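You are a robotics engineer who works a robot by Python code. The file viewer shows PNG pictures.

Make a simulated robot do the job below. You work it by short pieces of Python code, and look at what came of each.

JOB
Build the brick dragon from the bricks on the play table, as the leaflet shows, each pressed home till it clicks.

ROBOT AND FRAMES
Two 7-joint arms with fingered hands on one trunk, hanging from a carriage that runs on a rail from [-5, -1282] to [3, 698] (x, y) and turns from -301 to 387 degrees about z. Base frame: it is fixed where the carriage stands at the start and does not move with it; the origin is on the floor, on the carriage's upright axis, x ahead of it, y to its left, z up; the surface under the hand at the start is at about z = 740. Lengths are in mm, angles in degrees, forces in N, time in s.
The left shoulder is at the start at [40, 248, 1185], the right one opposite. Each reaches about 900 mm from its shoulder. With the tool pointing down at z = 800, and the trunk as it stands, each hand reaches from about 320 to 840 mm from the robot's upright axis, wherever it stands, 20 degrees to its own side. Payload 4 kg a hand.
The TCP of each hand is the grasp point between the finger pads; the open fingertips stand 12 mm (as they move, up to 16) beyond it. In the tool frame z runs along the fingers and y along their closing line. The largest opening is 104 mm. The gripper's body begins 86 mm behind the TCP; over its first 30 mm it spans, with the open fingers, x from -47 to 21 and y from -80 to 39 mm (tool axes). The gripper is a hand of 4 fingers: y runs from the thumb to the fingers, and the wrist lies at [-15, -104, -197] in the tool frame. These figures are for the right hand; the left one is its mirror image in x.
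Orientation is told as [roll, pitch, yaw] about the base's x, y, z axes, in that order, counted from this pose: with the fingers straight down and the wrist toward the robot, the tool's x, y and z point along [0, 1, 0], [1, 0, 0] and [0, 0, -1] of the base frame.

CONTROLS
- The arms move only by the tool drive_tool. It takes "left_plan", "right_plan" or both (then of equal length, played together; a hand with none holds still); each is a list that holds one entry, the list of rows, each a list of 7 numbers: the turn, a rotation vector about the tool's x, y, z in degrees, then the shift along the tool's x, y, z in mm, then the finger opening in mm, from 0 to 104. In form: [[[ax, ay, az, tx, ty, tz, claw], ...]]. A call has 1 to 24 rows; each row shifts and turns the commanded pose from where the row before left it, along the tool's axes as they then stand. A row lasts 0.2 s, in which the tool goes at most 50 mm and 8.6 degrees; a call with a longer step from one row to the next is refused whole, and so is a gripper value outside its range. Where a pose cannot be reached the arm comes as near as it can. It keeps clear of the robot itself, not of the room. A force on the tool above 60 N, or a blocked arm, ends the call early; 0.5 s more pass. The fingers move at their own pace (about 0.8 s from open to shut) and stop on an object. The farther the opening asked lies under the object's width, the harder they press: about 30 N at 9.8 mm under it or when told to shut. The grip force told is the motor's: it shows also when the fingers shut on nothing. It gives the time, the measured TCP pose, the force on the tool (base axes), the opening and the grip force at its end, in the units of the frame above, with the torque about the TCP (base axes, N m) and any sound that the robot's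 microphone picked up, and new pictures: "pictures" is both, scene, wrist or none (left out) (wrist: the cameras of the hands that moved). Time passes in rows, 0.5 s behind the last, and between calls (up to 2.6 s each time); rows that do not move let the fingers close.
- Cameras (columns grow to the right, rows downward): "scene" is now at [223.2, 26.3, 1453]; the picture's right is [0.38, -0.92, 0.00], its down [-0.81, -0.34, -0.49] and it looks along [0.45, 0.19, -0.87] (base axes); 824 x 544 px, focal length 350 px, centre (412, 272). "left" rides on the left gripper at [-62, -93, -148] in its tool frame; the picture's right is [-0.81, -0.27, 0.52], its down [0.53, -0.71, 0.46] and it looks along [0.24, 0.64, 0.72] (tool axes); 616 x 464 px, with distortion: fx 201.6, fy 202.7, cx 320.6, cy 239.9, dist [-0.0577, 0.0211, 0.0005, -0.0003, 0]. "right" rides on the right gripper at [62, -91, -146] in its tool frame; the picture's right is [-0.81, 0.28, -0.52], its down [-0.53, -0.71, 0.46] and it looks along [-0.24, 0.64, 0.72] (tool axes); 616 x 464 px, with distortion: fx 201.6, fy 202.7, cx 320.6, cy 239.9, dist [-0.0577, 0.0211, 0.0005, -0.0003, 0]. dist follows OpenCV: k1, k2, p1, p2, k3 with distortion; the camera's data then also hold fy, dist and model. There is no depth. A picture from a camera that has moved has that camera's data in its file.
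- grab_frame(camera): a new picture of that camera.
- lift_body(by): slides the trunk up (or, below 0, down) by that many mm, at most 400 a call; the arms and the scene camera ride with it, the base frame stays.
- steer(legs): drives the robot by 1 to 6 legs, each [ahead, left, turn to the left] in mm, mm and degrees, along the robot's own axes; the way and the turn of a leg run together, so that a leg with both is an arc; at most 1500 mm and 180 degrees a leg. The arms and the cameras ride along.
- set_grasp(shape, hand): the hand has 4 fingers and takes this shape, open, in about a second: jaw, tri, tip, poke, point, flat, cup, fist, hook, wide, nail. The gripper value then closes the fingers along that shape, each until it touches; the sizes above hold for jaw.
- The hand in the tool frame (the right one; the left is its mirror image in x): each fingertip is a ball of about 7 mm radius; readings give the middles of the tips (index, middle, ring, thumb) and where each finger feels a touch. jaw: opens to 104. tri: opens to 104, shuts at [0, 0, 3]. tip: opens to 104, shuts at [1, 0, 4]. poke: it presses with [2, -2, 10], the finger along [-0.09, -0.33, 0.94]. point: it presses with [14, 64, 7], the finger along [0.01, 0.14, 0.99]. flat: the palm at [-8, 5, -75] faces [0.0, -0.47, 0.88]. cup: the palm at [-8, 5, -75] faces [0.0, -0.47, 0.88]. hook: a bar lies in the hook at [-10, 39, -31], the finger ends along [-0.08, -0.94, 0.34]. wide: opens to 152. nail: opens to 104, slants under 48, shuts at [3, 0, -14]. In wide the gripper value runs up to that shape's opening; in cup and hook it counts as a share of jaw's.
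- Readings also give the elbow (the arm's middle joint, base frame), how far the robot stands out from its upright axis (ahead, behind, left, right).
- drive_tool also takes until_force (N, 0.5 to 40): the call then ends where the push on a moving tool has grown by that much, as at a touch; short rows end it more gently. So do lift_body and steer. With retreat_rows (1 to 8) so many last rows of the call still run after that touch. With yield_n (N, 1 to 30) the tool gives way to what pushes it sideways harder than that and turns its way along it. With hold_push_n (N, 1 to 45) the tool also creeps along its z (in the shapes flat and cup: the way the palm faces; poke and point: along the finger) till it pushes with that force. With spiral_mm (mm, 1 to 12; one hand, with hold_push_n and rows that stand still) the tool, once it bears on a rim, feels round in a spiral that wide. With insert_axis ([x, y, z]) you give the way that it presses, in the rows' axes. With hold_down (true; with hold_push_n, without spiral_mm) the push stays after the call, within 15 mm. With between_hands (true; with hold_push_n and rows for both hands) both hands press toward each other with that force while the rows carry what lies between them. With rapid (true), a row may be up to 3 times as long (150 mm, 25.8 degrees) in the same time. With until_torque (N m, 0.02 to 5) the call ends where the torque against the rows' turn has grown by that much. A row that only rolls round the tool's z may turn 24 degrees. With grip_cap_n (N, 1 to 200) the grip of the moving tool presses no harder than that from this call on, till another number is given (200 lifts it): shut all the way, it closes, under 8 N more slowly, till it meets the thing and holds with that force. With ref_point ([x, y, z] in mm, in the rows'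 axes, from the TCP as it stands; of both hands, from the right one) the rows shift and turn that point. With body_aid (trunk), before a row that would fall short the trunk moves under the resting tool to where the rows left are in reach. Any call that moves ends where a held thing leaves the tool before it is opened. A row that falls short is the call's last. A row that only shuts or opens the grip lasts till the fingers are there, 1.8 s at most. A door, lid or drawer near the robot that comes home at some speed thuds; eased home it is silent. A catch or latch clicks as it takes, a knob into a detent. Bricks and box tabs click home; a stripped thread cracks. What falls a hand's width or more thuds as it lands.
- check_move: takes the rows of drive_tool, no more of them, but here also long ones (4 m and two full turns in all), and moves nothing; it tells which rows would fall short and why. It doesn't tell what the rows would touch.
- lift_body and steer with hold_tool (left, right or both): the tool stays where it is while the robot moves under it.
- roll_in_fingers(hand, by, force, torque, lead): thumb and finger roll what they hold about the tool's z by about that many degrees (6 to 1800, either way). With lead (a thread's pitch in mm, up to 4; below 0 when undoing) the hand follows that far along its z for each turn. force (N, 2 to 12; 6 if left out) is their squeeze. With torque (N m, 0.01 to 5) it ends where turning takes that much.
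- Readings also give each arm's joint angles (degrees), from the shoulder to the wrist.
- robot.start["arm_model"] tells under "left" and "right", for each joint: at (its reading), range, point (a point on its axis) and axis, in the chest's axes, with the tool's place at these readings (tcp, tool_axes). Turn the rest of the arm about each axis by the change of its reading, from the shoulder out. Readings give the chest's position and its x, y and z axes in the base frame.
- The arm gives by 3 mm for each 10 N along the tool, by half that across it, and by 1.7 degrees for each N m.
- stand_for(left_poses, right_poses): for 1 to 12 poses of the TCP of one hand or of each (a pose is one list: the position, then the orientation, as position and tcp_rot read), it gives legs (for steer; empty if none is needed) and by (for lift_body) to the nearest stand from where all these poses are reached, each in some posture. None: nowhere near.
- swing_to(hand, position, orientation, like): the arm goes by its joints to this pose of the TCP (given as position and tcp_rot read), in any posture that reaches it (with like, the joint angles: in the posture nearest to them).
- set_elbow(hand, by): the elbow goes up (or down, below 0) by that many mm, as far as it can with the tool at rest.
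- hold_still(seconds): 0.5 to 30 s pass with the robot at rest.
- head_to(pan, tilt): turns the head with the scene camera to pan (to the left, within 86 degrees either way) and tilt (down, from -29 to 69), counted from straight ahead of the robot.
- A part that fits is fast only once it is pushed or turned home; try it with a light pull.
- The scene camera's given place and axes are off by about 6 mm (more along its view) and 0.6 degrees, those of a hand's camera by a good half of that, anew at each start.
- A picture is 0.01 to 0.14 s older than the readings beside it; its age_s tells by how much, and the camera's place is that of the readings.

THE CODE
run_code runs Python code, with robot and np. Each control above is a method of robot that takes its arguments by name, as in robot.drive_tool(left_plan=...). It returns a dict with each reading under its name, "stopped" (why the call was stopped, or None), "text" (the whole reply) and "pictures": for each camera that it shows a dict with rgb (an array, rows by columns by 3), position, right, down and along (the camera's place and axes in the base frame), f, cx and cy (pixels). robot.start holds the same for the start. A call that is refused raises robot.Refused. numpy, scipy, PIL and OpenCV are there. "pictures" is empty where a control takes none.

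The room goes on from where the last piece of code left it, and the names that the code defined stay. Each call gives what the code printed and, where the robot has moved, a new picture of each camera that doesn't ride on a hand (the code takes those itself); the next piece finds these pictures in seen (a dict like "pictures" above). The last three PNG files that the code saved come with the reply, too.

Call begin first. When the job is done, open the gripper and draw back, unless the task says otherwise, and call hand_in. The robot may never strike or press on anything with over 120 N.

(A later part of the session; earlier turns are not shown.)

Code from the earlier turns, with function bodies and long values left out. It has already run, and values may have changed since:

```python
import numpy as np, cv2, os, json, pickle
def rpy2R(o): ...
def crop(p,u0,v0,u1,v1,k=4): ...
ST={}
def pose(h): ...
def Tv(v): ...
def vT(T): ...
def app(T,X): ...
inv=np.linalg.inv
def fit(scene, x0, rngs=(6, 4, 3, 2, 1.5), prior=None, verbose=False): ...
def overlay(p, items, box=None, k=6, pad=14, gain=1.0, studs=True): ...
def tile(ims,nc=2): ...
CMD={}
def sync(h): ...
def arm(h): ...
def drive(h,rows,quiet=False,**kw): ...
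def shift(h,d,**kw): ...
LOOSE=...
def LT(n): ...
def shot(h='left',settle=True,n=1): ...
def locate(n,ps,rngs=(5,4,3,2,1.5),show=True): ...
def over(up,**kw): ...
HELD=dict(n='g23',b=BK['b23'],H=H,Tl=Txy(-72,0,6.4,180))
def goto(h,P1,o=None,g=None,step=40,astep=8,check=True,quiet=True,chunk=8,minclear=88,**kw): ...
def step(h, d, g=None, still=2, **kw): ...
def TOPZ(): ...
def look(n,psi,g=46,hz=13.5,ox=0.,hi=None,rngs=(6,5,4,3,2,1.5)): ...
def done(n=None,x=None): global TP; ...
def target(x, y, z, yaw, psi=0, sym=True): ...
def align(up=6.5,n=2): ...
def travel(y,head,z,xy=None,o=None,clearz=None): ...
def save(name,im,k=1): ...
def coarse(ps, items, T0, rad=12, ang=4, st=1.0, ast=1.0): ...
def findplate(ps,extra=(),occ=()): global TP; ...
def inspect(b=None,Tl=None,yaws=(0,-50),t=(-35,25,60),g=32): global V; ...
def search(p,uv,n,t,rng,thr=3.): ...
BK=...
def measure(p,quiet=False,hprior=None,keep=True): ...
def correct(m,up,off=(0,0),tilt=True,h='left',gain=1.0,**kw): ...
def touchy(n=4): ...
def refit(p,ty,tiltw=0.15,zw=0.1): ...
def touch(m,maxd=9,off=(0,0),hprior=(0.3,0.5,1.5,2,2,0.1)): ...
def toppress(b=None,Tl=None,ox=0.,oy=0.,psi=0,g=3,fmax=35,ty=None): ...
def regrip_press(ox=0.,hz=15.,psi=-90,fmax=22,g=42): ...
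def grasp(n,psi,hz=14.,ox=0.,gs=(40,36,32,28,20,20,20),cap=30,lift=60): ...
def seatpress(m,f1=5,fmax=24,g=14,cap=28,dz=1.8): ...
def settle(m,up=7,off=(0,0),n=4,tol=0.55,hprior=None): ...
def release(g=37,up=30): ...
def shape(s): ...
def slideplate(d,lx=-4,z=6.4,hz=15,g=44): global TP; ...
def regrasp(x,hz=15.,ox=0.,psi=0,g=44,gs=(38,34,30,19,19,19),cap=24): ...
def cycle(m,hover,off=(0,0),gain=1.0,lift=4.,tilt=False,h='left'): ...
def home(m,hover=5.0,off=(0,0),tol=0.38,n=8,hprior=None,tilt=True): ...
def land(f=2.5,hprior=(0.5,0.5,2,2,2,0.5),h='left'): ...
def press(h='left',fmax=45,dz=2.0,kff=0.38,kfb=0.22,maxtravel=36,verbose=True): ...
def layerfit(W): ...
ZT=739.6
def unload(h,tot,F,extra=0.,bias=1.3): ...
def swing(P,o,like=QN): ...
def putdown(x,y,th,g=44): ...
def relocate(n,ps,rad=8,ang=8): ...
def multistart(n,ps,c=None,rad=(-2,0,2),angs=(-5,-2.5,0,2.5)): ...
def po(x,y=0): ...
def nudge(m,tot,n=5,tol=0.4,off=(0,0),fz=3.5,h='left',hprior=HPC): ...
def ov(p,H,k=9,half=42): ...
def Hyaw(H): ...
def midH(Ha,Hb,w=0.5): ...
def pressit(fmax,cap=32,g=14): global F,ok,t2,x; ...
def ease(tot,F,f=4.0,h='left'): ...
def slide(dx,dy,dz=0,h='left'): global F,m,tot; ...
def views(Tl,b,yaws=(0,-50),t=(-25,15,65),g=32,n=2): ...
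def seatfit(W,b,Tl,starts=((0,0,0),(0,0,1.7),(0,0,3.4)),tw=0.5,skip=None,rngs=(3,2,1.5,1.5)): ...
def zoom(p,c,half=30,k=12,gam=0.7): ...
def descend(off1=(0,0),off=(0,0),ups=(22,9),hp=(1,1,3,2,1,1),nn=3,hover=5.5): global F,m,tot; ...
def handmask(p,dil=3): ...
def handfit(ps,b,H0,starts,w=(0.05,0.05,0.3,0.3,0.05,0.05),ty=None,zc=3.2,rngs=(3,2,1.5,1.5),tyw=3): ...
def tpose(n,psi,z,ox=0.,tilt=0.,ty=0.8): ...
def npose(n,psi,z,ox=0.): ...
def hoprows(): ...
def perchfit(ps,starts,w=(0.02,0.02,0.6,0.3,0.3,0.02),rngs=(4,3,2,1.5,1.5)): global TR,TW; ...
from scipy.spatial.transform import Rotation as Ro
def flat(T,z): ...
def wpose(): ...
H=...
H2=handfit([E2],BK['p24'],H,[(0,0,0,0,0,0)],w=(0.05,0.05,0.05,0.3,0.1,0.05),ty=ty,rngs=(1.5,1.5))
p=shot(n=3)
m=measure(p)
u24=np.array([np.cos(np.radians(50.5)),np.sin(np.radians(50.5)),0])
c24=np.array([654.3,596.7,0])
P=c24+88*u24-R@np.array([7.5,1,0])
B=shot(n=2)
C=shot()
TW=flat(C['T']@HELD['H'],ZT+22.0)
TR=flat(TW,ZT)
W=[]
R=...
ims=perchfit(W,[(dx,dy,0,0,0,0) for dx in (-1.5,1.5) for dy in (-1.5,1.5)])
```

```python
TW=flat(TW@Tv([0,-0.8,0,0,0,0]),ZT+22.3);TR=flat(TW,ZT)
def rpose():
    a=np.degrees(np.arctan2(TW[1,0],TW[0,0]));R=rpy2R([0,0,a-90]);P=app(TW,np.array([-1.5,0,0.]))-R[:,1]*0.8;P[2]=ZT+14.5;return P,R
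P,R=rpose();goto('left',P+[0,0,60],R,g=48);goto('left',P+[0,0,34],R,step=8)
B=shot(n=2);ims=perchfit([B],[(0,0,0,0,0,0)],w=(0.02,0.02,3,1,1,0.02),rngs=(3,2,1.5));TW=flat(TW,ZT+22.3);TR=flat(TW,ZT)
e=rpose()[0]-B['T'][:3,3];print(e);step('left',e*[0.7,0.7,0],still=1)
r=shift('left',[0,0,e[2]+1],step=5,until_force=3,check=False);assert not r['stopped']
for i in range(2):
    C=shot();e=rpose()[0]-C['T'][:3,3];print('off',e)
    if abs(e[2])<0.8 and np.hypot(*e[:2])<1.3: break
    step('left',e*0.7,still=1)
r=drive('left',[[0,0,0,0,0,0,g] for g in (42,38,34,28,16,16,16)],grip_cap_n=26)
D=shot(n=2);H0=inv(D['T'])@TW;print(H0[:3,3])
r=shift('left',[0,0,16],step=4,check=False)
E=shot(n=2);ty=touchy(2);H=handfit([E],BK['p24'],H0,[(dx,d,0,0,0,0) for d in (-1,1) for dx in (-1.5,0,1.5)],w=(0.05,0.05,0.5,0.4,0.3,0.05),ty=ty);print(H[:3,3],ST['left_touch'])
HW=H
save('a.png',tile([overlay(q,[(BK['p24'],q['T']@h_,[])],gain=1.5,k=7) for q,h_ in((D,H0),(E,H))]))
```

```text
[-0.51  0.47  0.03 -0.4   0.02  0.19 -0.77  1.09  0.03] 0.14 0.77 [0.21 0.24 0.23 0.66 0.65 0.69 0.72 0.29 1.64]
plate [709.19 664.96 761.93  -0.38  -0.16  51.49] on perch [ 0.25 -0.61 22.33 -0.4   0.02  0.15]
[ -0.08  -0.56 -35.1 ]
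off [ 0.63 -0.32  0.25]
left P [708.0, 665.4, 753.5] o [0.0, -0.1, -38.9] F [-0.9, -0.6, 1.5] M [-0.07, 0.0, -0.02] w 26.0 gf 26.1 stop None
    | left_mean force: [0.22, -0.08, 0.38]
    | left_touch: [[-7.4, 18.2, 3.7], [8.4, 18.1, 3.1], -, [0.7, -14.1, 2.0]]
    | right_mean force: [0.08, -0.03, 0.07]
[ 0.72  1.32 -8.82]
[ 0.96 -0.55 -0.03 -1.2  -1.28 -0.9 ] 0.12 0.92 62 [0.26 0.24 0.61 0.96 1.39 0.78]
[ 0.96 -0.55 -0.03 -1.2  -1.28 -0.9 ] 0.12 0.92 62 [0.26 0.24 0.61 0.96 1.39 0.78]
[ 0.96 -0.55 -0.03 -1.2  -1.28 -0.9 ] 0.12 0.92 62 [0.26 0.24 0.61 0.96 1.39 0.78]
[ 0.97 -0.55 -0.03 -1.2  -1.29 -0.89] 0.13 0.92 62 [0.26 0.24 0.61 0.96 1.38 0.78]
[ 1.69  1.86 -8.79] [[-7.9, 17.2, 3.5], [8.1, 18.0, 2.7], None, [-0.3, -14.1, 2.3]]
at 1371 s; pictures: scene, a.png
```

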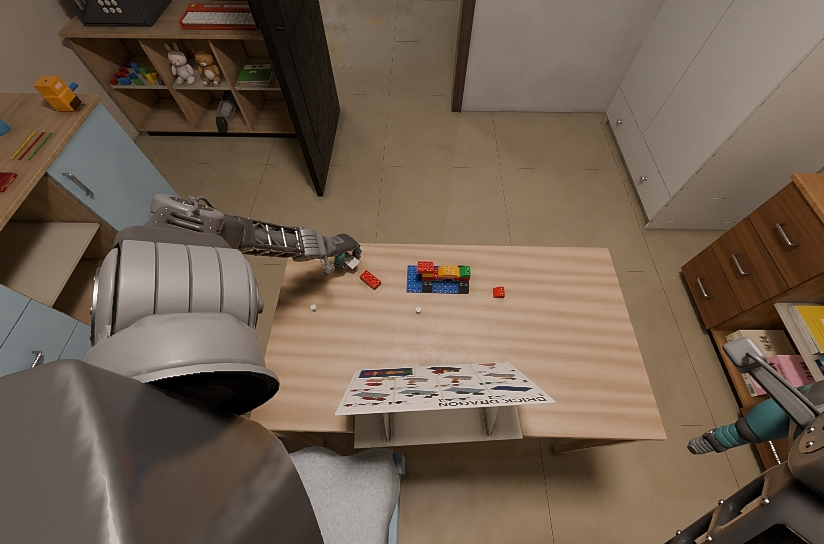

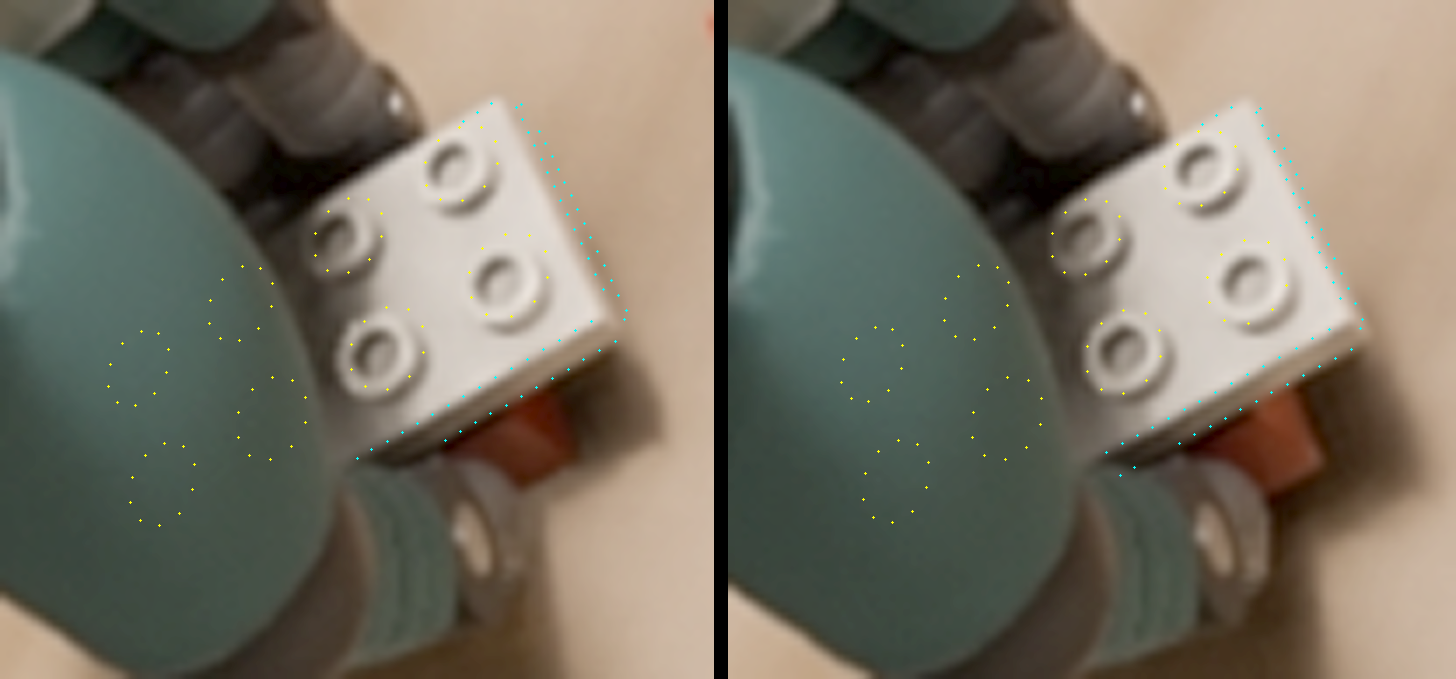

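```python
T24=LT('r24');print(vT(T24))
a24=vT(T24)[5]
Rv=rpy2R([0,0,a24-90]);Rt=Rv@Ro.from_rotvec([0,np.radians(15),0]).as_matrix()
tipH=app(HW,np.array([-32,0,0.]));print(tipH)
def prypose(h,R=Rt,xl=23.0,yl=0): return app(T24,np.array([xl,yl,22.8+h]))-R@tipH
shift('left',[0,0,8],step=8,check=False)
goto('left',prypose(14,xl=45),Rt,step=10,astep=4);goto('left',prypose(9),Rt,step=6);arm('left')
B=shot(n=2)
x_,info=fit(lambda x:[(B,BK['b24'],T24@Tv([x[0],x[1],0,0,0,x[2]]),[(BK['p24'],B['T']@HW)])],np.zeros(3),rngs=(4,3,2,1.5));print(x_,info)
T24=T24@Tv([x_[0],x_[1],0,0,0,x_[2]])
print('end of plate in r24',app(inv(T24)@B['T'],tipH))
save('a.png',overlay(B,[(BK['p24'],B['T']@HW,[]),(BK['b24'],T24,[(BK['p24'],B['T']@HW)])],gain=1.3,k=7))
```

```text
[654.2  596.29 739.6    0.     0.    50.53]
[-30.3    1.6   -8.09]
  q [-33.5, 29.9, 17.7, 72.6, 6.4, -19.6, 27.6] elbow [ 363.  830. 1194.] leaflet 296 span 582
[ 0.37 -0.7  -0.11] {'n': 140, 'med': 0.22, 'inl': 0.93, 'sd': array([0.12, 0.08, 0.22])}
end of plate in r24 [21.42  0.23 31.46]
at 1375 s; pictures: scene, a.png
```

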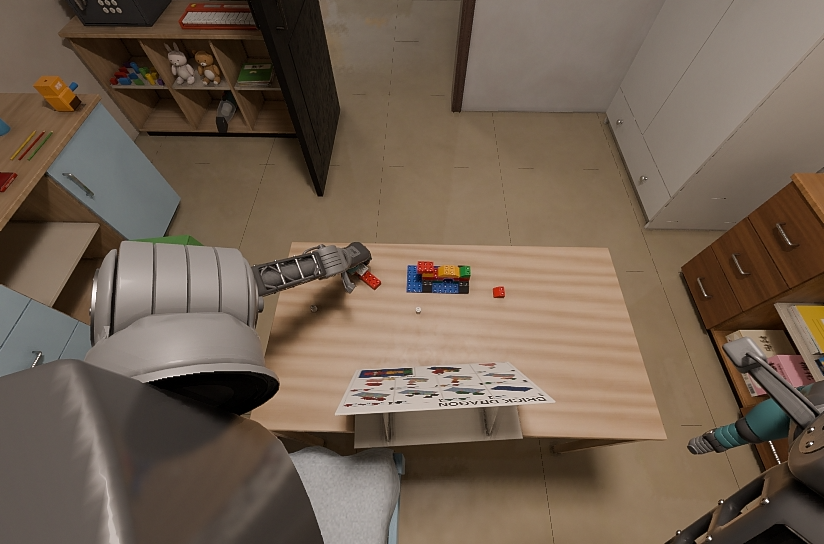

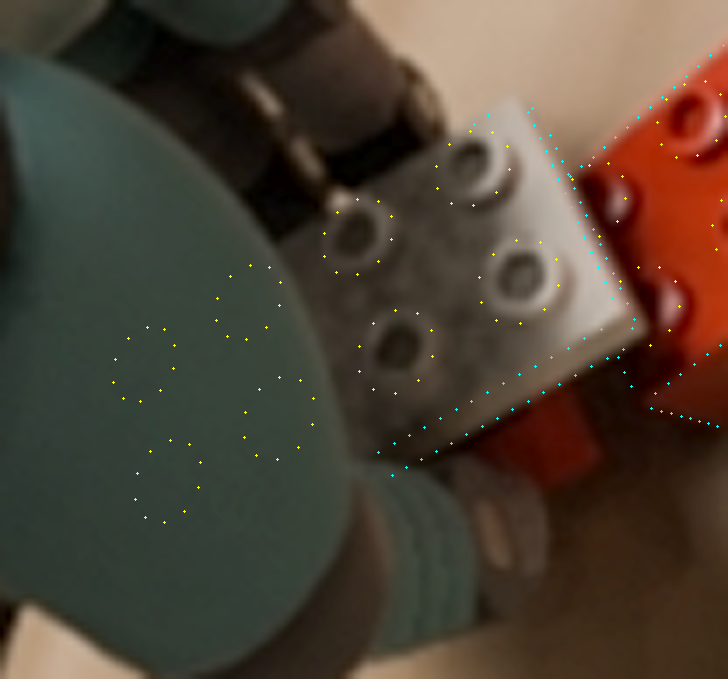

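```python
step('left',np.array([0,0,-5.])+1.2*T24[:3,0])
ims=[];Hc=HW.copy()
def pryst(dz,d=(0,0,0)):
    global Hc,B
    F,r=step('left',np.array([0,0,-dz])+np.array(d,float));B=shot()
    end=app(inv(T24)@B['T'],tipH);low=app(B['T'],np.array([-14.3,1.8,13.5]))[2]-ZT
    print('F',F.round(1),'M',r['left_moment'],'end (if stuck)',end,'brick edge over table',round(low,1),r.get('left_touch'));return F,low
for i in range(12):
    F,low=pryst(1.0)
    ims.append(crop(B,300,230,410,330,4))
    if F[2]>6 or low<0.8: break
save('a.png',tile(ims[-8:],4))
```

```text
F [-0.1 -0.2 -0.5] M [0.01, -0.02, 0.0] end (if stuck) [23.15  1.1  25.13] brick edge over table 8.4 [[-8.9, 17.3, 4.1], [9.1, 17.2, 3.7], None, [-1.1, -14.2, 1.8]]
F [-0.2 -0.  -0.4] M [-0.01, 0.01, 0.03] end (if stuck) [22.78  1.08 24.52] brick edge over table 7.8 [[-8.1, 18.3, 4.4], [10.4, 16.9, 3.2], None, [0.1, -13.9, 1.7]]
F [ 0.2 -0.4 -0.4] M [0.0, 0.0, -0.01] end (if stuck) [22.    0.63 24.14] brick edge over table 7.4 [[-7.1, 18.3, 3.8], [10.0, 16.9, 2.7], None, [-0.6, -14.1, 2.6]]
F [-0.3  0.5 -0.2] M [0.03, -0.03, 0.0] end (if stuck) [23.77  1.29 22.43] brick edge over table 5.7 [[-8.7, 16.8, 4.2], [9.5, 18.9, 3.2], None, [0.8, -13.6, 1.1]]
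F [ 0.2 -0.5  0.1] M [0.02, 0.0, 0.0] end (if stuck) [22.44  0.68 20.63] brick edge over table 3.9 [[-8.2, 17.4, 3.4], [9.4, 17.5, 3.1], None, [0.4, -14.6, 2.3]]
F [-0.2  0.1  0.1] M [0.04, -0.01, 0.01] end (if stuck) [23.    1.96 19.31] brick edge over table 2.6 [[-8.2, 17.3, 4.3], [10.0, 17.6, 2.4], None, [1.0, -14.2, 1.8]]
F [ 0.1 -0.1 -0.3] M [-0.01, 0.0, 0.0] end (if stuck) [23.05  0.75 18.95] brick edge over table 2.2 [[-7.4, 16.5, 3.7], [10.1, 16.4, 3.7], None, [0.8, -13.8, 2.2]]
F [-0.4  0.  -0.2] M [-0.01, -0.02, 0.0] end (if stuck) [22.89  1.65 18.53] brick edge over table 1.8 [[-8.7, 17.2, 4.2], [9.8, 17.2, 2.3], None, [0.3, -13.8, 1.2]]
F [-0.3 -0.2  0. ] M [-0.04, -0.01, -0.03] end (if stuck) [22.72  1.15 17.1 ] brick edge over table 0.4 [[-7.6, 17.3, 4.9], [9.6, 17.6, 3.1], None, [1.4, -13.8, 1.6]]
at 1387 s; pictures: scene, a.png
```

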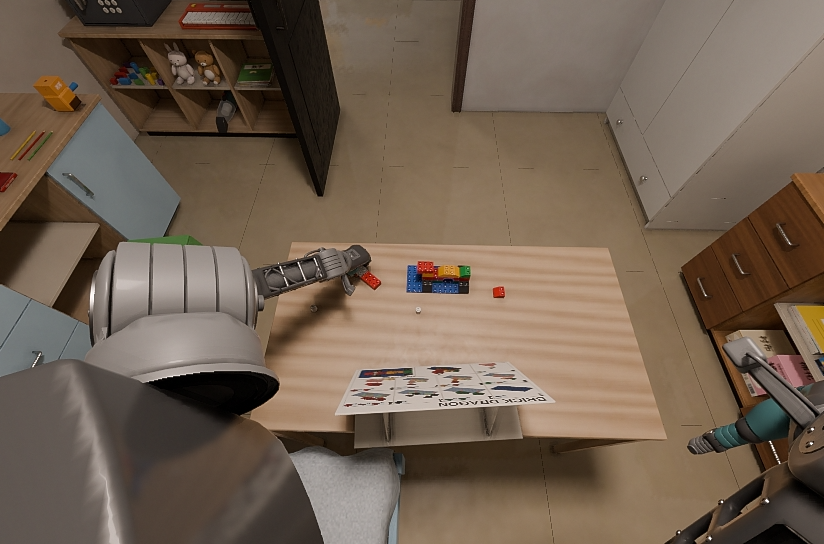

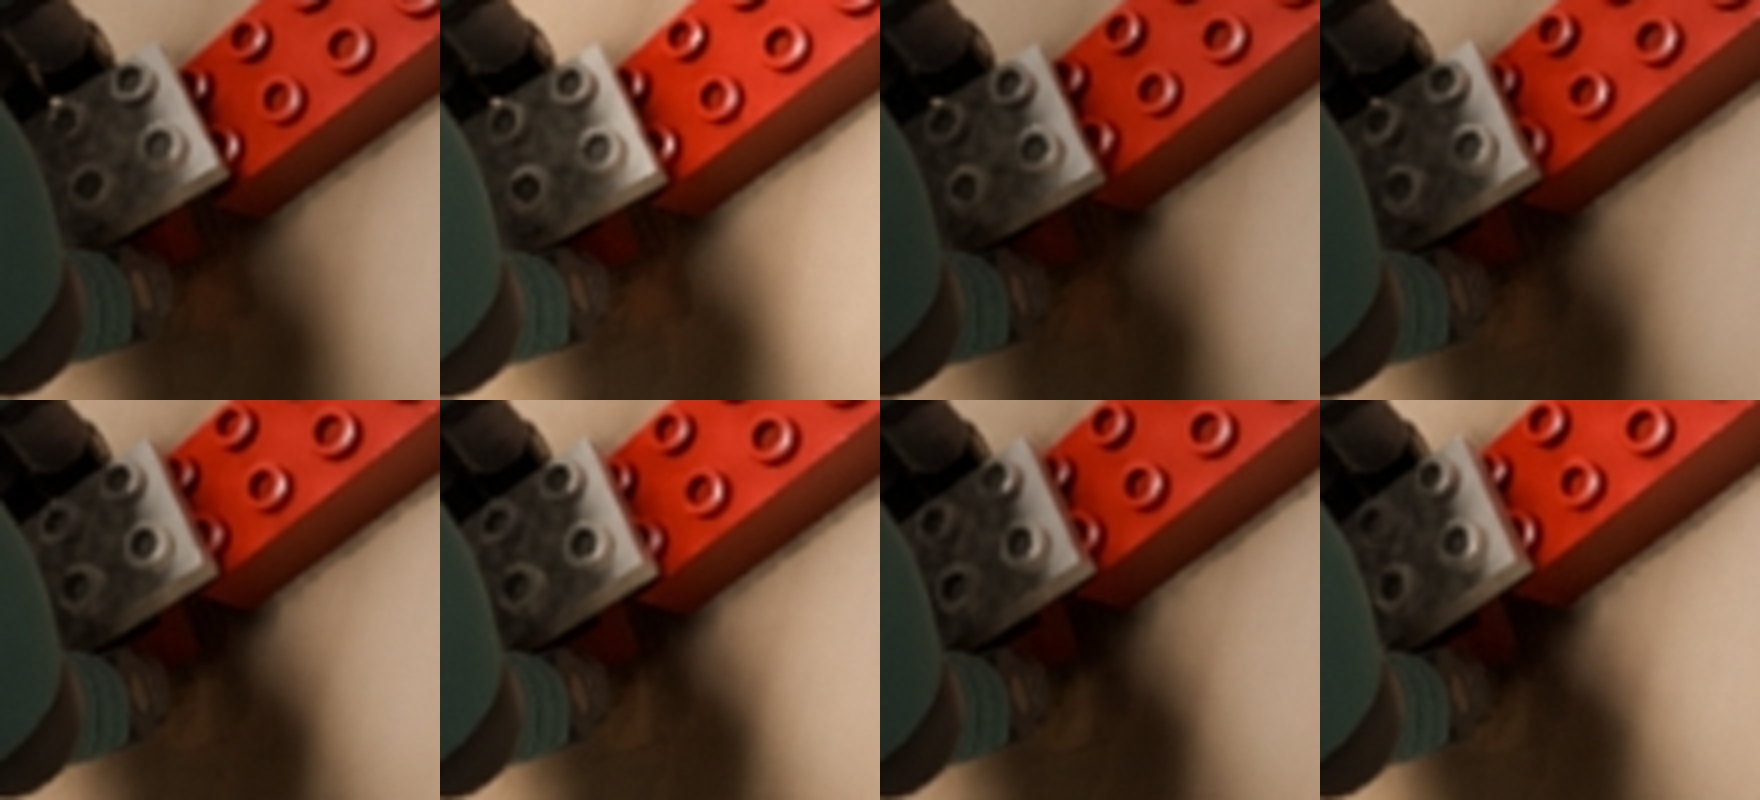

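```python
def wfit(p,H,starts,w=(0.05,0.05,0.3,0.3,0.02,0.02)):
    return handfit([p],BK['p24'],H,starts,w=w,ty=None,rngs=(2.5,1.5,1.5))
B=shot(n=2)
H1=wfit(B,HW@Tv([0,0,1.3,0,7,0]),[(dx,0,0,0,0,0) for dx in (-1,0,1)]);print('rel',vT(inv(HW)@H1))
for i in range(3): step('left',1.8*T24[:3,1],still=1)
B2=shot(n=2)
H2=wfit(B2,H1,[(0,dy,0,0,0,a) for dy,a in ((0,0),(-1,4),(-1.5,7),(-3,3),(1,-4))]);print('rel',vT(inv(HW)@H2))
save('a.png',tile([overlay(q,[(BK['p24'],q['T']@h_,[]),(BK['b24'],T24,[(BK['p24'],q['T']@h_)])],gain=1.6,k=6) for q,h_ in((B,H1),(B2,H2))]))
```

```text
[ 1.29 -0.25 -0.16  0.46  0.85  0.56] 0.11 0.93 46 [0.95 1.2  2.09 1.49 2.55 1.25]
[ 1.29 -0.25 -0.16  0.46  0.89  0.54] 0.12 0.93 46 [0.94 1.2  2.09 1.48 2.55 1.25]
[-3.93 -0.45 -0.31 -0.07 12.18 -5.57] 0.17 0.79 56 [1.01 1.23 2.2  1.48 2.15 1.03]
rel [ 1.26 -0.25  0.98  0.49  7.85  0.53]
[ 0.09  3.68 -0.09  0.53 -0.16  0.11] 0.11 0.92 37 [1.22 1.42 2.29 2.   3.19 1.5 ]
[-0.07 -0.04 -0.01  0.1   0.2  -0.31] 0.12 0.92 48 [0.87 1.23 2.08 1.45 2.31 1.15]
[ 0.19 -4.11 -0.07 -0.38 -0.46 -0.57] 0.13 0.84 37 [1.06 1.4  2.12 1.82 2.95 1.5 ]
[ 0.03 -4.02  0.06 -0.5  -0.13 -0.66] 0.19 0.84 37 [1.24 1.46 2.25 1.96 3.18 1.56]
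rel [1.31 3.44 0.91 1.03 7.7  0.6 ]
at 1389 s; pictures: scene, a.png
```

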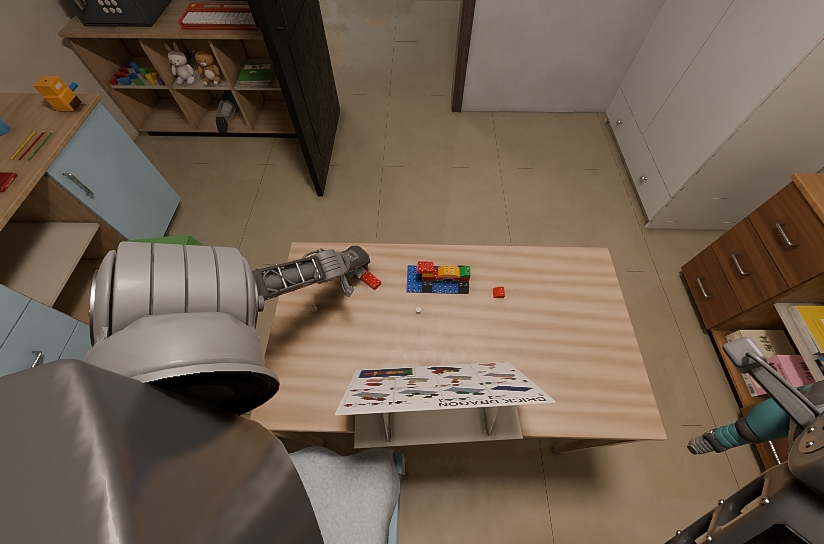

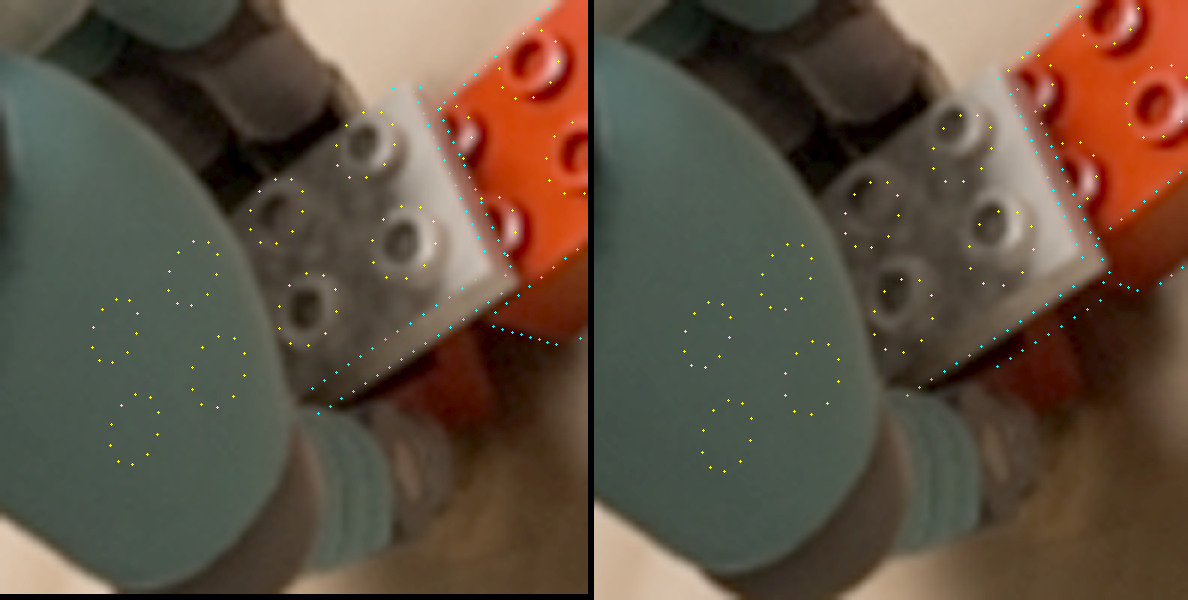

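```python
for i in range(3): step('left',-2.0*T24[:3,1],still=1)
studH=np.array([9.7,1.8,-8.5]);edgeH=np.array([-14.3,1.8,13.5])
B=shot();s0=app(B['T'],studH);print('stud in r24',app(inv(T24),s0))
ims=[]
def tiltto(al,back=0.,h=1.0):
    global B
    Rn=Rv@Ro.from_rotvec([0,np.radians(al),0]).as_matrix()
    P=s0+back*T24[:3,0]-Rn@studH;P[2]=ZT+h-(Rn@edgeH)[2]
    err=B['T'][:3,3]-CMD['left'][0]
    goto('left',P-0.5*err,Rn,step=3,astep=2.5);B=shot()
    print(al,'F',ST['left_wrist_force'],'edge',round(app(B['T'],edgeH)[2]-ZT,1),'stud',app(inv(T24),app(B['T'],studH)),ST['left_touch'])
    ims.append(crop(B,290,215,420,335,3.5 if False else 3))
for al in (20,25,30,35): tiltto(al,back=-1,h=1.3)
arm('left')
save('a.png',tile(ims,4))
```

```text
stud in r24 [61.61  0.05 28.65]
20 F [0.3, 0.4, -0.1] edge 2.1 stud [61.32 -0.82 30.9 ] [[-8.3, 17.1, 4.3], [8.4, 17.4, 2.4], None, [-0.4, -13.7, 1.0]]
25 F [-0.3, -0.4, 0.6] edge -0.2 stud [58.56  0.49 29.86] [[-8.2, 16.9, 3.8], [7.8, 17.5, 3.3], None, [0.5, -13.9, 2.4]]
30 F [-0.6, 0.8, -0.2] edge 0.8 stud [60.33  0.35 31.85] [[-8.1, 17.2, 4.1], [8.5, 16.7, 3.0], None, [0.9, -13.9, 1.0]]
35 F [0.3, -0.2, 0.6] edge 0.7 stud [60.61  1.83 32.47] [[-8.2, 16.7, 3.9], [8.0, 17.3, 3.1], None, [-0.1, -13.6, 2.2]]
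  q [-21.6, 11.9, 30.3, 69.8, -35.7, -24.9, 27.9] elbow [ 294.  765. 1139.] leaflet 205 span 590
at 1398 s; pictures: scene, a.png
```

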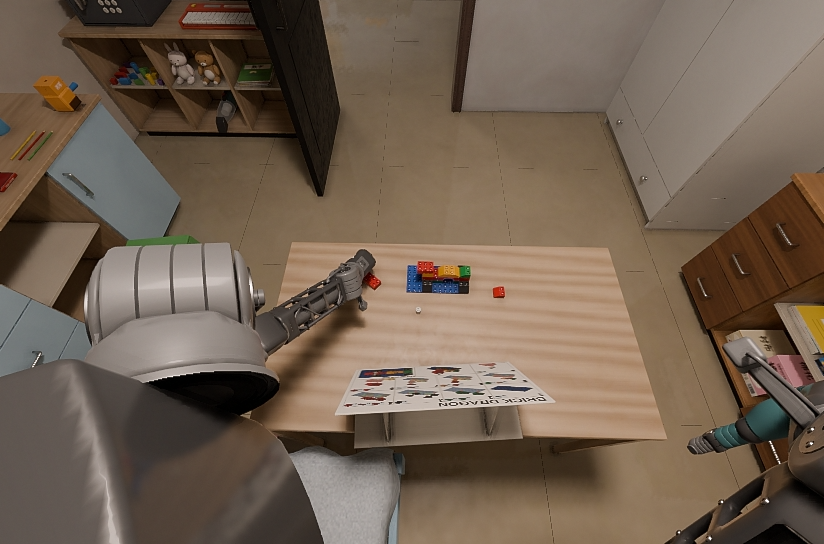

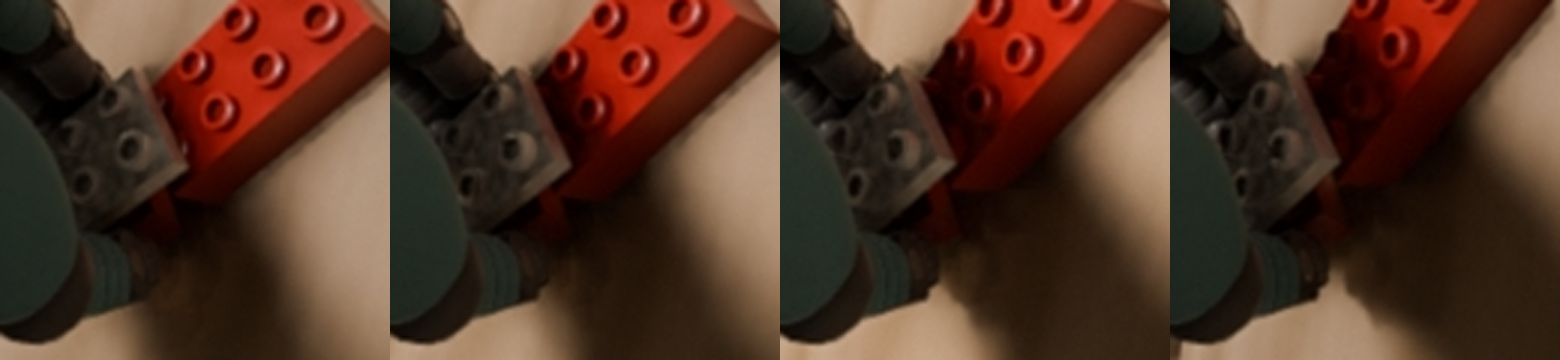

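```python
B=shot(n=3)
piv=Tv([8,0,0,0,0,0])
H1=wfit(B,HW@piv@Tv([0,0,0.5,0,21,0])@inv(piv),[(dx,0,0,0,t,0) for dx in (-2,0,2) for t in (-3,0,3)],w=(0.05,0.2,0.3,0.3,0.02,0.05));print('rel',vT(inv(HW)@H1),'in r24',vT(inv(T24)@B['T']@H1))
for i in range(3): step('left',-1.7*T24[:3,1]+[0,0,0.2],still=1)
B2=shot(n=3)
H2=wfit(B2,H1,[(0,dy,0,0,0,a) for dy,a in ((0,0),(1,-4),(1.5,-7),(3,-3),(-1,4))],w=(0.05,0.1,0.3,0.3,0.05,0.02));print('rel',vT(inv(HW)@H2))
save('a.png',tile([overlay(q,[(BK['p24'],q['T']@h_,[]),(BK['b24'],T24,[(BK['p24'],q['T']@h_)])],gain=2.2,k=6) for q,h_ in((B,H1),(B2,H2))]))
```

```text
[ 1.25 -0.05 -0.36  0.88  0.7   0.07] 0.06 0.93 41 [1.57 1.35 2.01 1.62 2.53 1.32]
[ 1.28 -0.05 -0.37  0.9   0.66  0.1 ] 0.06 0.93 41 [1.54 1.35 2.   1.61 2.5  1.31]
[ 1.27 -0.05 -0.37  0.9   0.67  0.1 ] 0.06 0.93 41 [1.54 1.35 2.   1.61 2.49 1.31]
[ 1.28 -0.06 -0.4   0.86  0.73  0.13] 0.08 0.95 42 [1.5  1.34 1.98 1.55 2.36 1.28]
rel [ 1.57 -0.05  2.59  0.89 21.7  -0.09] in r24 [ 53.62   1.71  31.12   0.21 -14.64  -0.37]
[-0.05  0.39 -0.56 -0.01  0.34 -0.98] 0.09 0.96 45 [1.76 1.47 2.11 1.6  2.41 1.37]
[-0.16  0.42 -0.5  -0.09  0.5  -1.07] 0.1 0.96 45 [1.81 1.48 2.13 1.62 2.46 1.4 ]
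[-0.89  4.69 -0.34 -0.42  2.29 -2.19] 0.08 0.88 32 [1.99 1.77 2.23 2.07 3.07 1.76]
[-0.8   4.66 -0.35 -0.33  2.09 -2.17] 0.1 0.88 33 [2.   1.77 2.23 2.07 3.12 1.76]
rel [ 1.32  0.35  2.09  0.69 22.05 -1.05]
at 1401 s; pictures: scene, a.png
```

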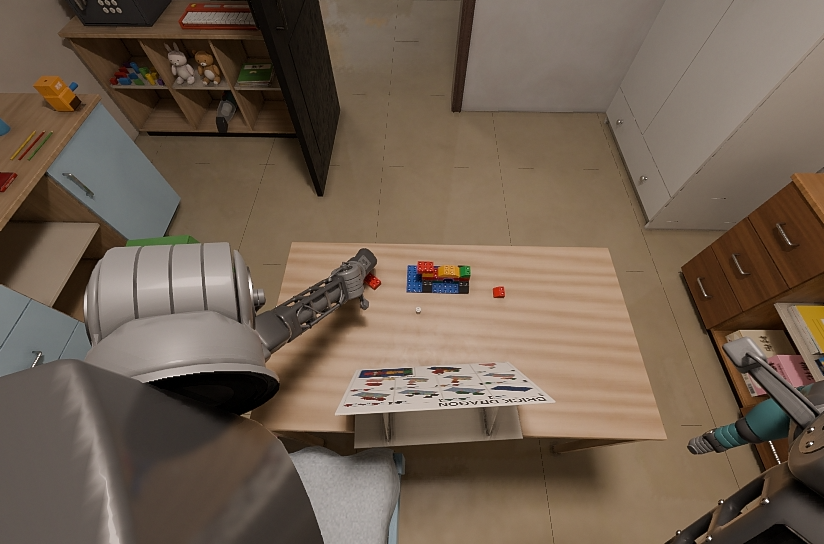

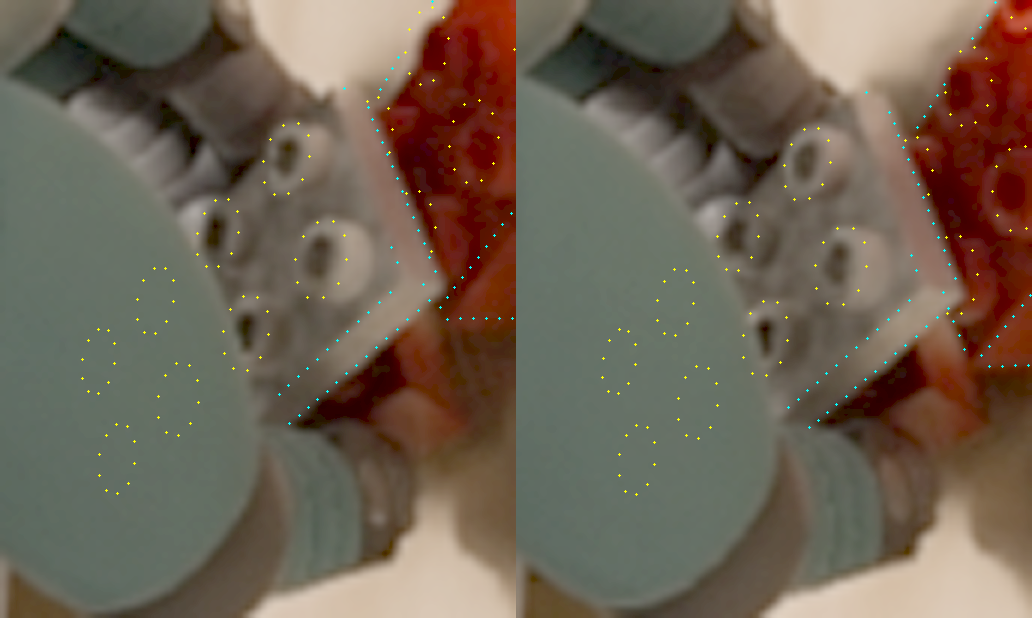

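```python
ims=[];B=shot()
s0=app(T24,np.array([61.5,0,28.]))
for al in (30,24,18,12,6,0): tiltto(al,back=0,h=1.2 if al>0 else 0.8)
C=shot();TR=flat(C['T']@HW,ZT);TW=flat(C['T']@HW,ZT+22.6)
drive('left',[[0,0,0,0,0,0,g] for g in (28,34,40,46,46)],quiet=True);sync('left');shift('left',[0,0,45],step=9,check=False)
W=[]
for a,t in ((-39.5,(-25,15,60)),(-85,(-25,15,60))):
    R=rpy2R([0,0,a]);goto('left',TW[:3,3]-R@np.array(t,float),R,g=44);W.append(shot(n=2))
ims=perchfit(W,[(dx,dy,0,0,0,0) for dx in (-1.5,1.5) for dy in (-1.5,1.5)])
save('a.png',tile(ims))
```

```text
30 F [-0.8, -0.5, 0.5] edge 1.0 stud [60.49  1.64 32.08] [[-9.2, 16.6, 3.6], [8.2, 17.0, 2.9], None, [-1.3, -15.1, 1.8]]
24 F [-0.2, 0.7, 0.3] edge 1.6 stud [61.5   0.87 31.5 ] [[-8.6, 16.8, 4.0], [8.5, 17.0, 3.1], None, [-1.1, -15.0, 1.7]]
18 F [0.1, 0.1, -0.5] edge -0.0 stud [62.16 -1.19 28.37] [[-8.6, 17.2, 3.4], [8.2, 17.4, 2.7], None, [-1.1, -15.7, 3.2]]
12 F [0.9, 0.3, 0.1] edge 2.6 stud [60.87 -1.75 29.14] [[-9.0, 16.8, 4.1], [8.3, 17.4, 3.7], None, [-1.6, -15.5, 1.9]]
6 F [0.7, 0.2, 0.3] edge 1.0 stud [62.71  0.26 25.36] [[-9.7, 17.2, 3.4], [8.4, 16.7, 3.7], None, [-1.2, -15.0, 0.7]]
0 F [0.0, 0.1, -0.1] edge 0.1 stud [61.11  0.42 22.04] [[-8.4, 16.5, 4.0], [8.4, 16.4, 3.4], None, [-1.3, -14.8, 2.1]]
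[-0.29  0.85 -0.36 -0.61 10.78  3.59 -0.06  1.63  1.49] 0.2 0.85 [0.14 0.28 0.48 0.71 1.07 0.58 0.3  0.13 0.79]
plate [687.81 637.55 761.84  -5.31   9.86  53.51] on perch [-0.25 -0.77 22.24 -0.47 10.78  2.1 ]
at 1419 s; pictures: scene, a.png
```

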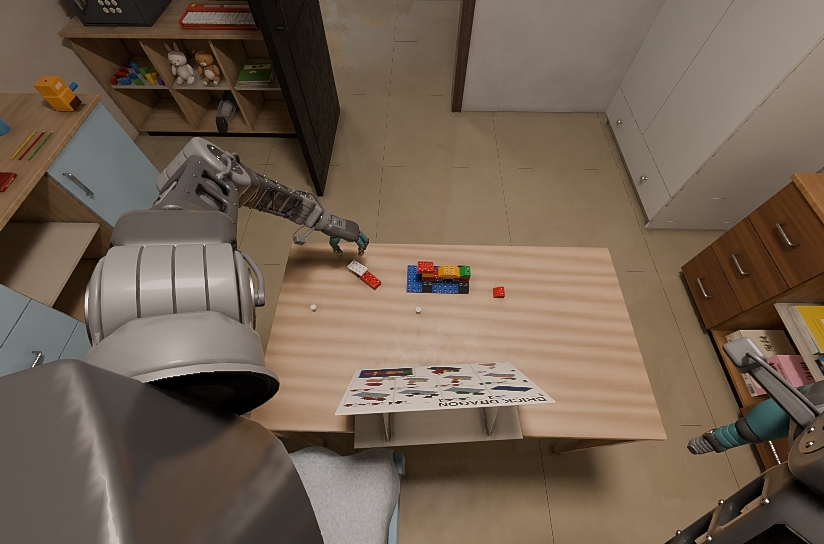

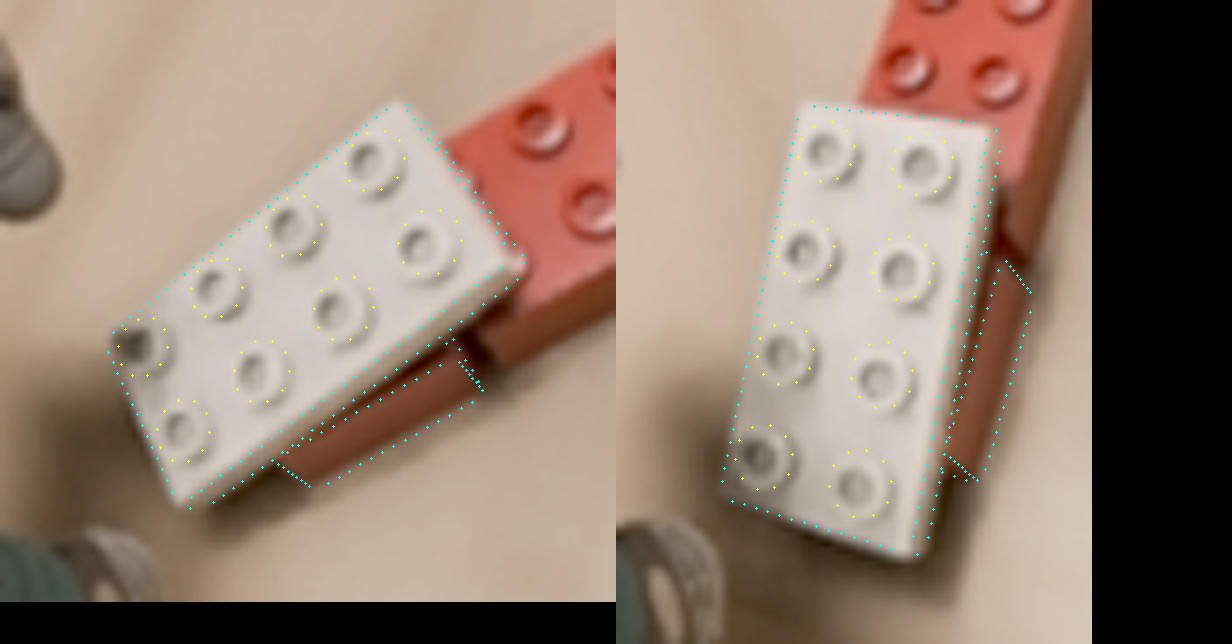

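```python
T24n=T24.copy()
x_,info=fit(lambda x:[(q,BK['b24'],T24@Tv([x[0],x[1],0,0,0,x[2]]),[(BK['p24'],TW)]) for q in W],np.zeros(3),rngs=(4,3,2,1.5));print(x_,info)
T24=T24@Tv([x_[0],x_[1],0,0,0,x_[2]]);LOOSE['r24'][1:]=[T24[0,3],T24[1,3],vT(T24)[5]]
TWs,TRs=TW.copy(),TR.copy();HELD.clear()
travel(260,-70,1470,xy=(660,560),o=[0,0,2]);shape('tip');arm('left')
ims=look('rs',2,g=46,hz=15,ox=-1.5)
save('b.png',tile(ims)); print(LOOSE['rs'])
```

```text
[0.37 0.6  0.12] {'n': 222, 'med': 0.2, 'inl': 0.93, 'sd': array([0.13, 0.07, 0.23])}
  !! off by [ 3.04 -3.79  1.5 ] [-0.25  0.25 -0.18]
CHECK: left hand would fall short: row 9, 10, 11 (row 9: joint 1, 5 at its end (1 is at the shoulder); short by 8.0 mm and 6.0 degrees; another posture of the arm reaches the last pose; with body_aid the robot looks for a place from which the rows are in reach)
left fingertips at the last pose, as now bent (base frame): [[686.0, 555.0, 907.0], [686.0, 572.0, 907.0], [649.0, 588.0, 968.0], [627.0, 562.0, 909.0]]
Traceback (most recent call last):
  File "code167", line 5, in <module>
    travel(260,-70,1470,xy=(660,560),o=[0,0,2]);shape('tip');arm('left')
    ~~~~~~^^^^^^^^^^^^^^^^^^^^^^^^^^^^^^^^^^^^^
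  File "code41", line 8, in travel
    goto('left',P,o); stand(y,head,z)
    ~~~~^^^^^^^^^^^^
RuntimeError: out of reach
at 1420 s; pictures: scene
```

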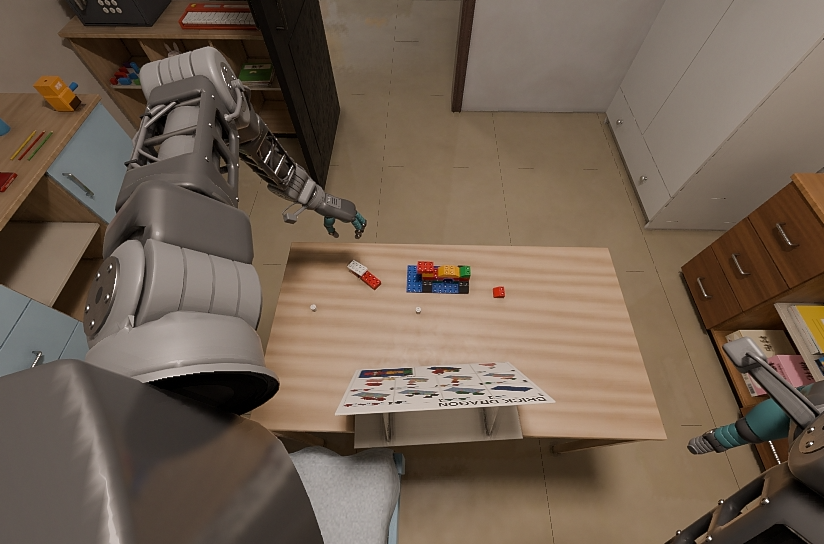

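```python
arm('left');print(pose('left')[0])
shift('left',[0,0,50],step=20);arm('left')
swing([670,560,960],[0,0,0]);arm('left')
travel(260,-70,1470,xy=(640,560),o=[0,0,2]);shape('tip');arm('left')
ims=look('rs',2,g=46,hz=15,ox=-1.5)
save('b.png',tile(ims)); print(LOOSE['rs'])
```

```text
q [-52.8, 93.7, -30.6, 71.4, 49.8, 40.7, 34.0] elbow [ 561.  746. 1423.] leaflet 382 span 585
[715.3 650.3 909.3]
  q [-43.2, 104.8, -49.5, 79.4, 63.0, 46.8, 28.8] elbow [ 567.  711. 1472.] leaflet 405 span 560
None
  q [-36.5, 25.4, 31.4, 111.6, 5.6, -66.9, 60.4] elbow [ 340.  844. 1196.] leaflet 304 span 431
  q [-36.5, 25.4, 31.4, 111.6, 5.6, -66.9, 60.4] elbow [ 340.  844. 1196.] leaflet 304 span 431
stand [-0.4, 258.1, -69.3] 1468.7 leaflet 235
  q [-37.8, 21.3, 30.0, 116.6, 1.4, -69.7, 62.8] elbow [ 315.  505. 1218.] leaflet 232 span 408
  q [-30.5, 14.0, 21.4, 90.2, -13.6, -47.3, 70.4] elbow [ 284.  464. 1186.] leaflet 176 span 521
locate rs [618.9 200.5  89.6] moved [ 0.9  0.5 -2.4] {'n': 115, 'med': 0.12, 'inl': 1.0, 'sd': array([0.13, 0.12, 0.51])}
['slope', np.float64(618.9418019358658), np.float64(200.4906760055829), np.float64(89.63368491250057)]
at 1433 s; pictures: scene, b.png
```

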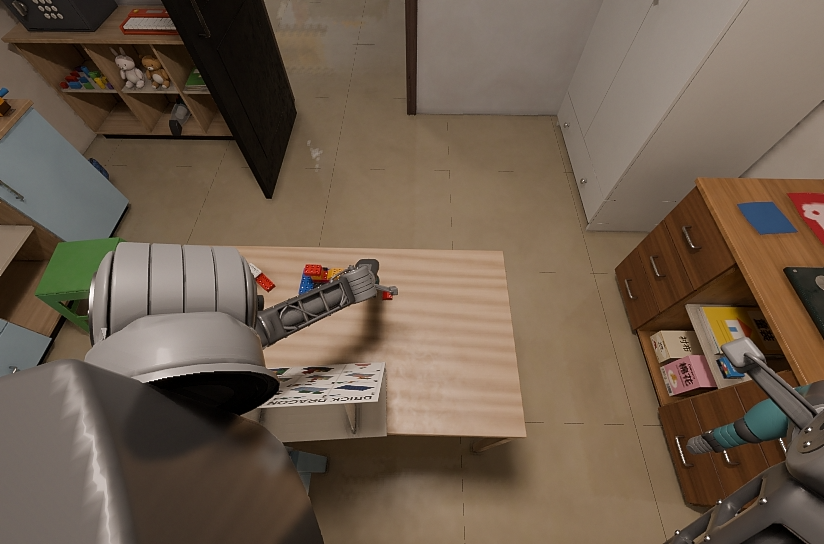

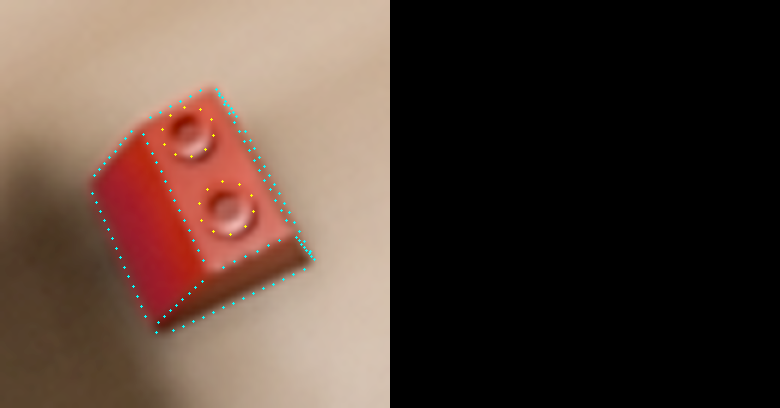

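```python
grasp('rs',0,hz=15.0,ox=-1.5,gs=(40,36,32,28,19,19,19),cap=13)
travel(560,-70,1470,xy=(640,280),o=[0,0,30]);arm('left')
Trs=T24@Tv([0,78,0,0,0,90]);print(vT(Trs))
Tt=Trs@inv(HELD['H']);goto('left',[*Tt[:2,3],880],Tt[:3,:3]);goto('left',Tt[:3,3]+[0,0,40],Tt[:3,:3],step=20);arm('left')
B=shot(n=2)
x_,info=fit(lambda x:[(B,BK['b24'],T24@Tv([x[0],x[1],0,0,0,x[2]]),[(BK['p24'],TWs)])],np.zeros(3),rngs=(4,3,2,1.5));print(x_,info)
print('slope in r24',vT(inv(T24@Tv([x_[0],x_[1],0,0,0,x_[2]]))@B['T']@HELD['H']))
save('b.png',crop(B,260,150,520,380,3))
```

```text
locate rs [619.3 200.9  89.8] moved [0.4 0.4 0.2] {'n': 81, 'med': 0.21, 'inl': 0.72, 'sd': array([0.27, 0.13, 0.72])}
locate rs [618.1 199.8  90. ] moved [-1.3 -1.1  0.2] {'n': 70, 'med': 0.11, 'inl': 0.76, 'sd': array([0.25, 0.12, 0.65])}
  before closing, off [-1.5   0.54 -0.33]
locate rs [619.  200.2  90.3] moved [0.9 0.4 0.2] {'n': 71, 'med': 0.16, 'inl': 0.75, 'sd': array([0.25, 0.12, 0.66])}
  before closing, off [-1.06  0.79 -0.06]
locate rs [617.6 200.6  89.7] moved [-1.3  0.4 -0.6] {'n': 67, 'med': 0.2, 'inl': 0.73, 'sd': array([0.38, 0.13, 0.69])}
  in hand [ 2.57 -0.08 18.85] w 31.3 gf 13.2 [[-0.2, 15.9, 3.2], None, None, [-0.2, -15.5, 2.2]]
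refit [ 2.59 -0.28 18.9 ] [ 0.02  0.2  -0.05  0.22 -0.68  0.14] 0.13 0.94
  tips [ -0.1  20.1   2.6   0.8 -21.7   1.5]
stand [5.8, 558.5, -69.3] 1469.9 leaflet 194
  q [-30.9, 13.4, 30.5, 103.2, -11.4, -73.8, 81.8] elbow [ 285.  765. 1189.] leaflet 235 span 469
[594.53 646.37 739.6    0.     0.   140.54]
  q [-29.6, 13.1, 24.2, 83.5, -14.7, -68.6, 109.0] elbow [ 283.  757. 1183.] leaflet 204 span 546
[-1.04 -0.96 -0.18] {'n': 138, 'med': 0.31, 'inl': 0.88, 'sd': array([0.11, 0.08, 0.23])}
slope in r24 [-0.45 76.41 41.08 -0.01  0.11 90.35]
at 1453 s; pictures: scene, a.png, b.png
```

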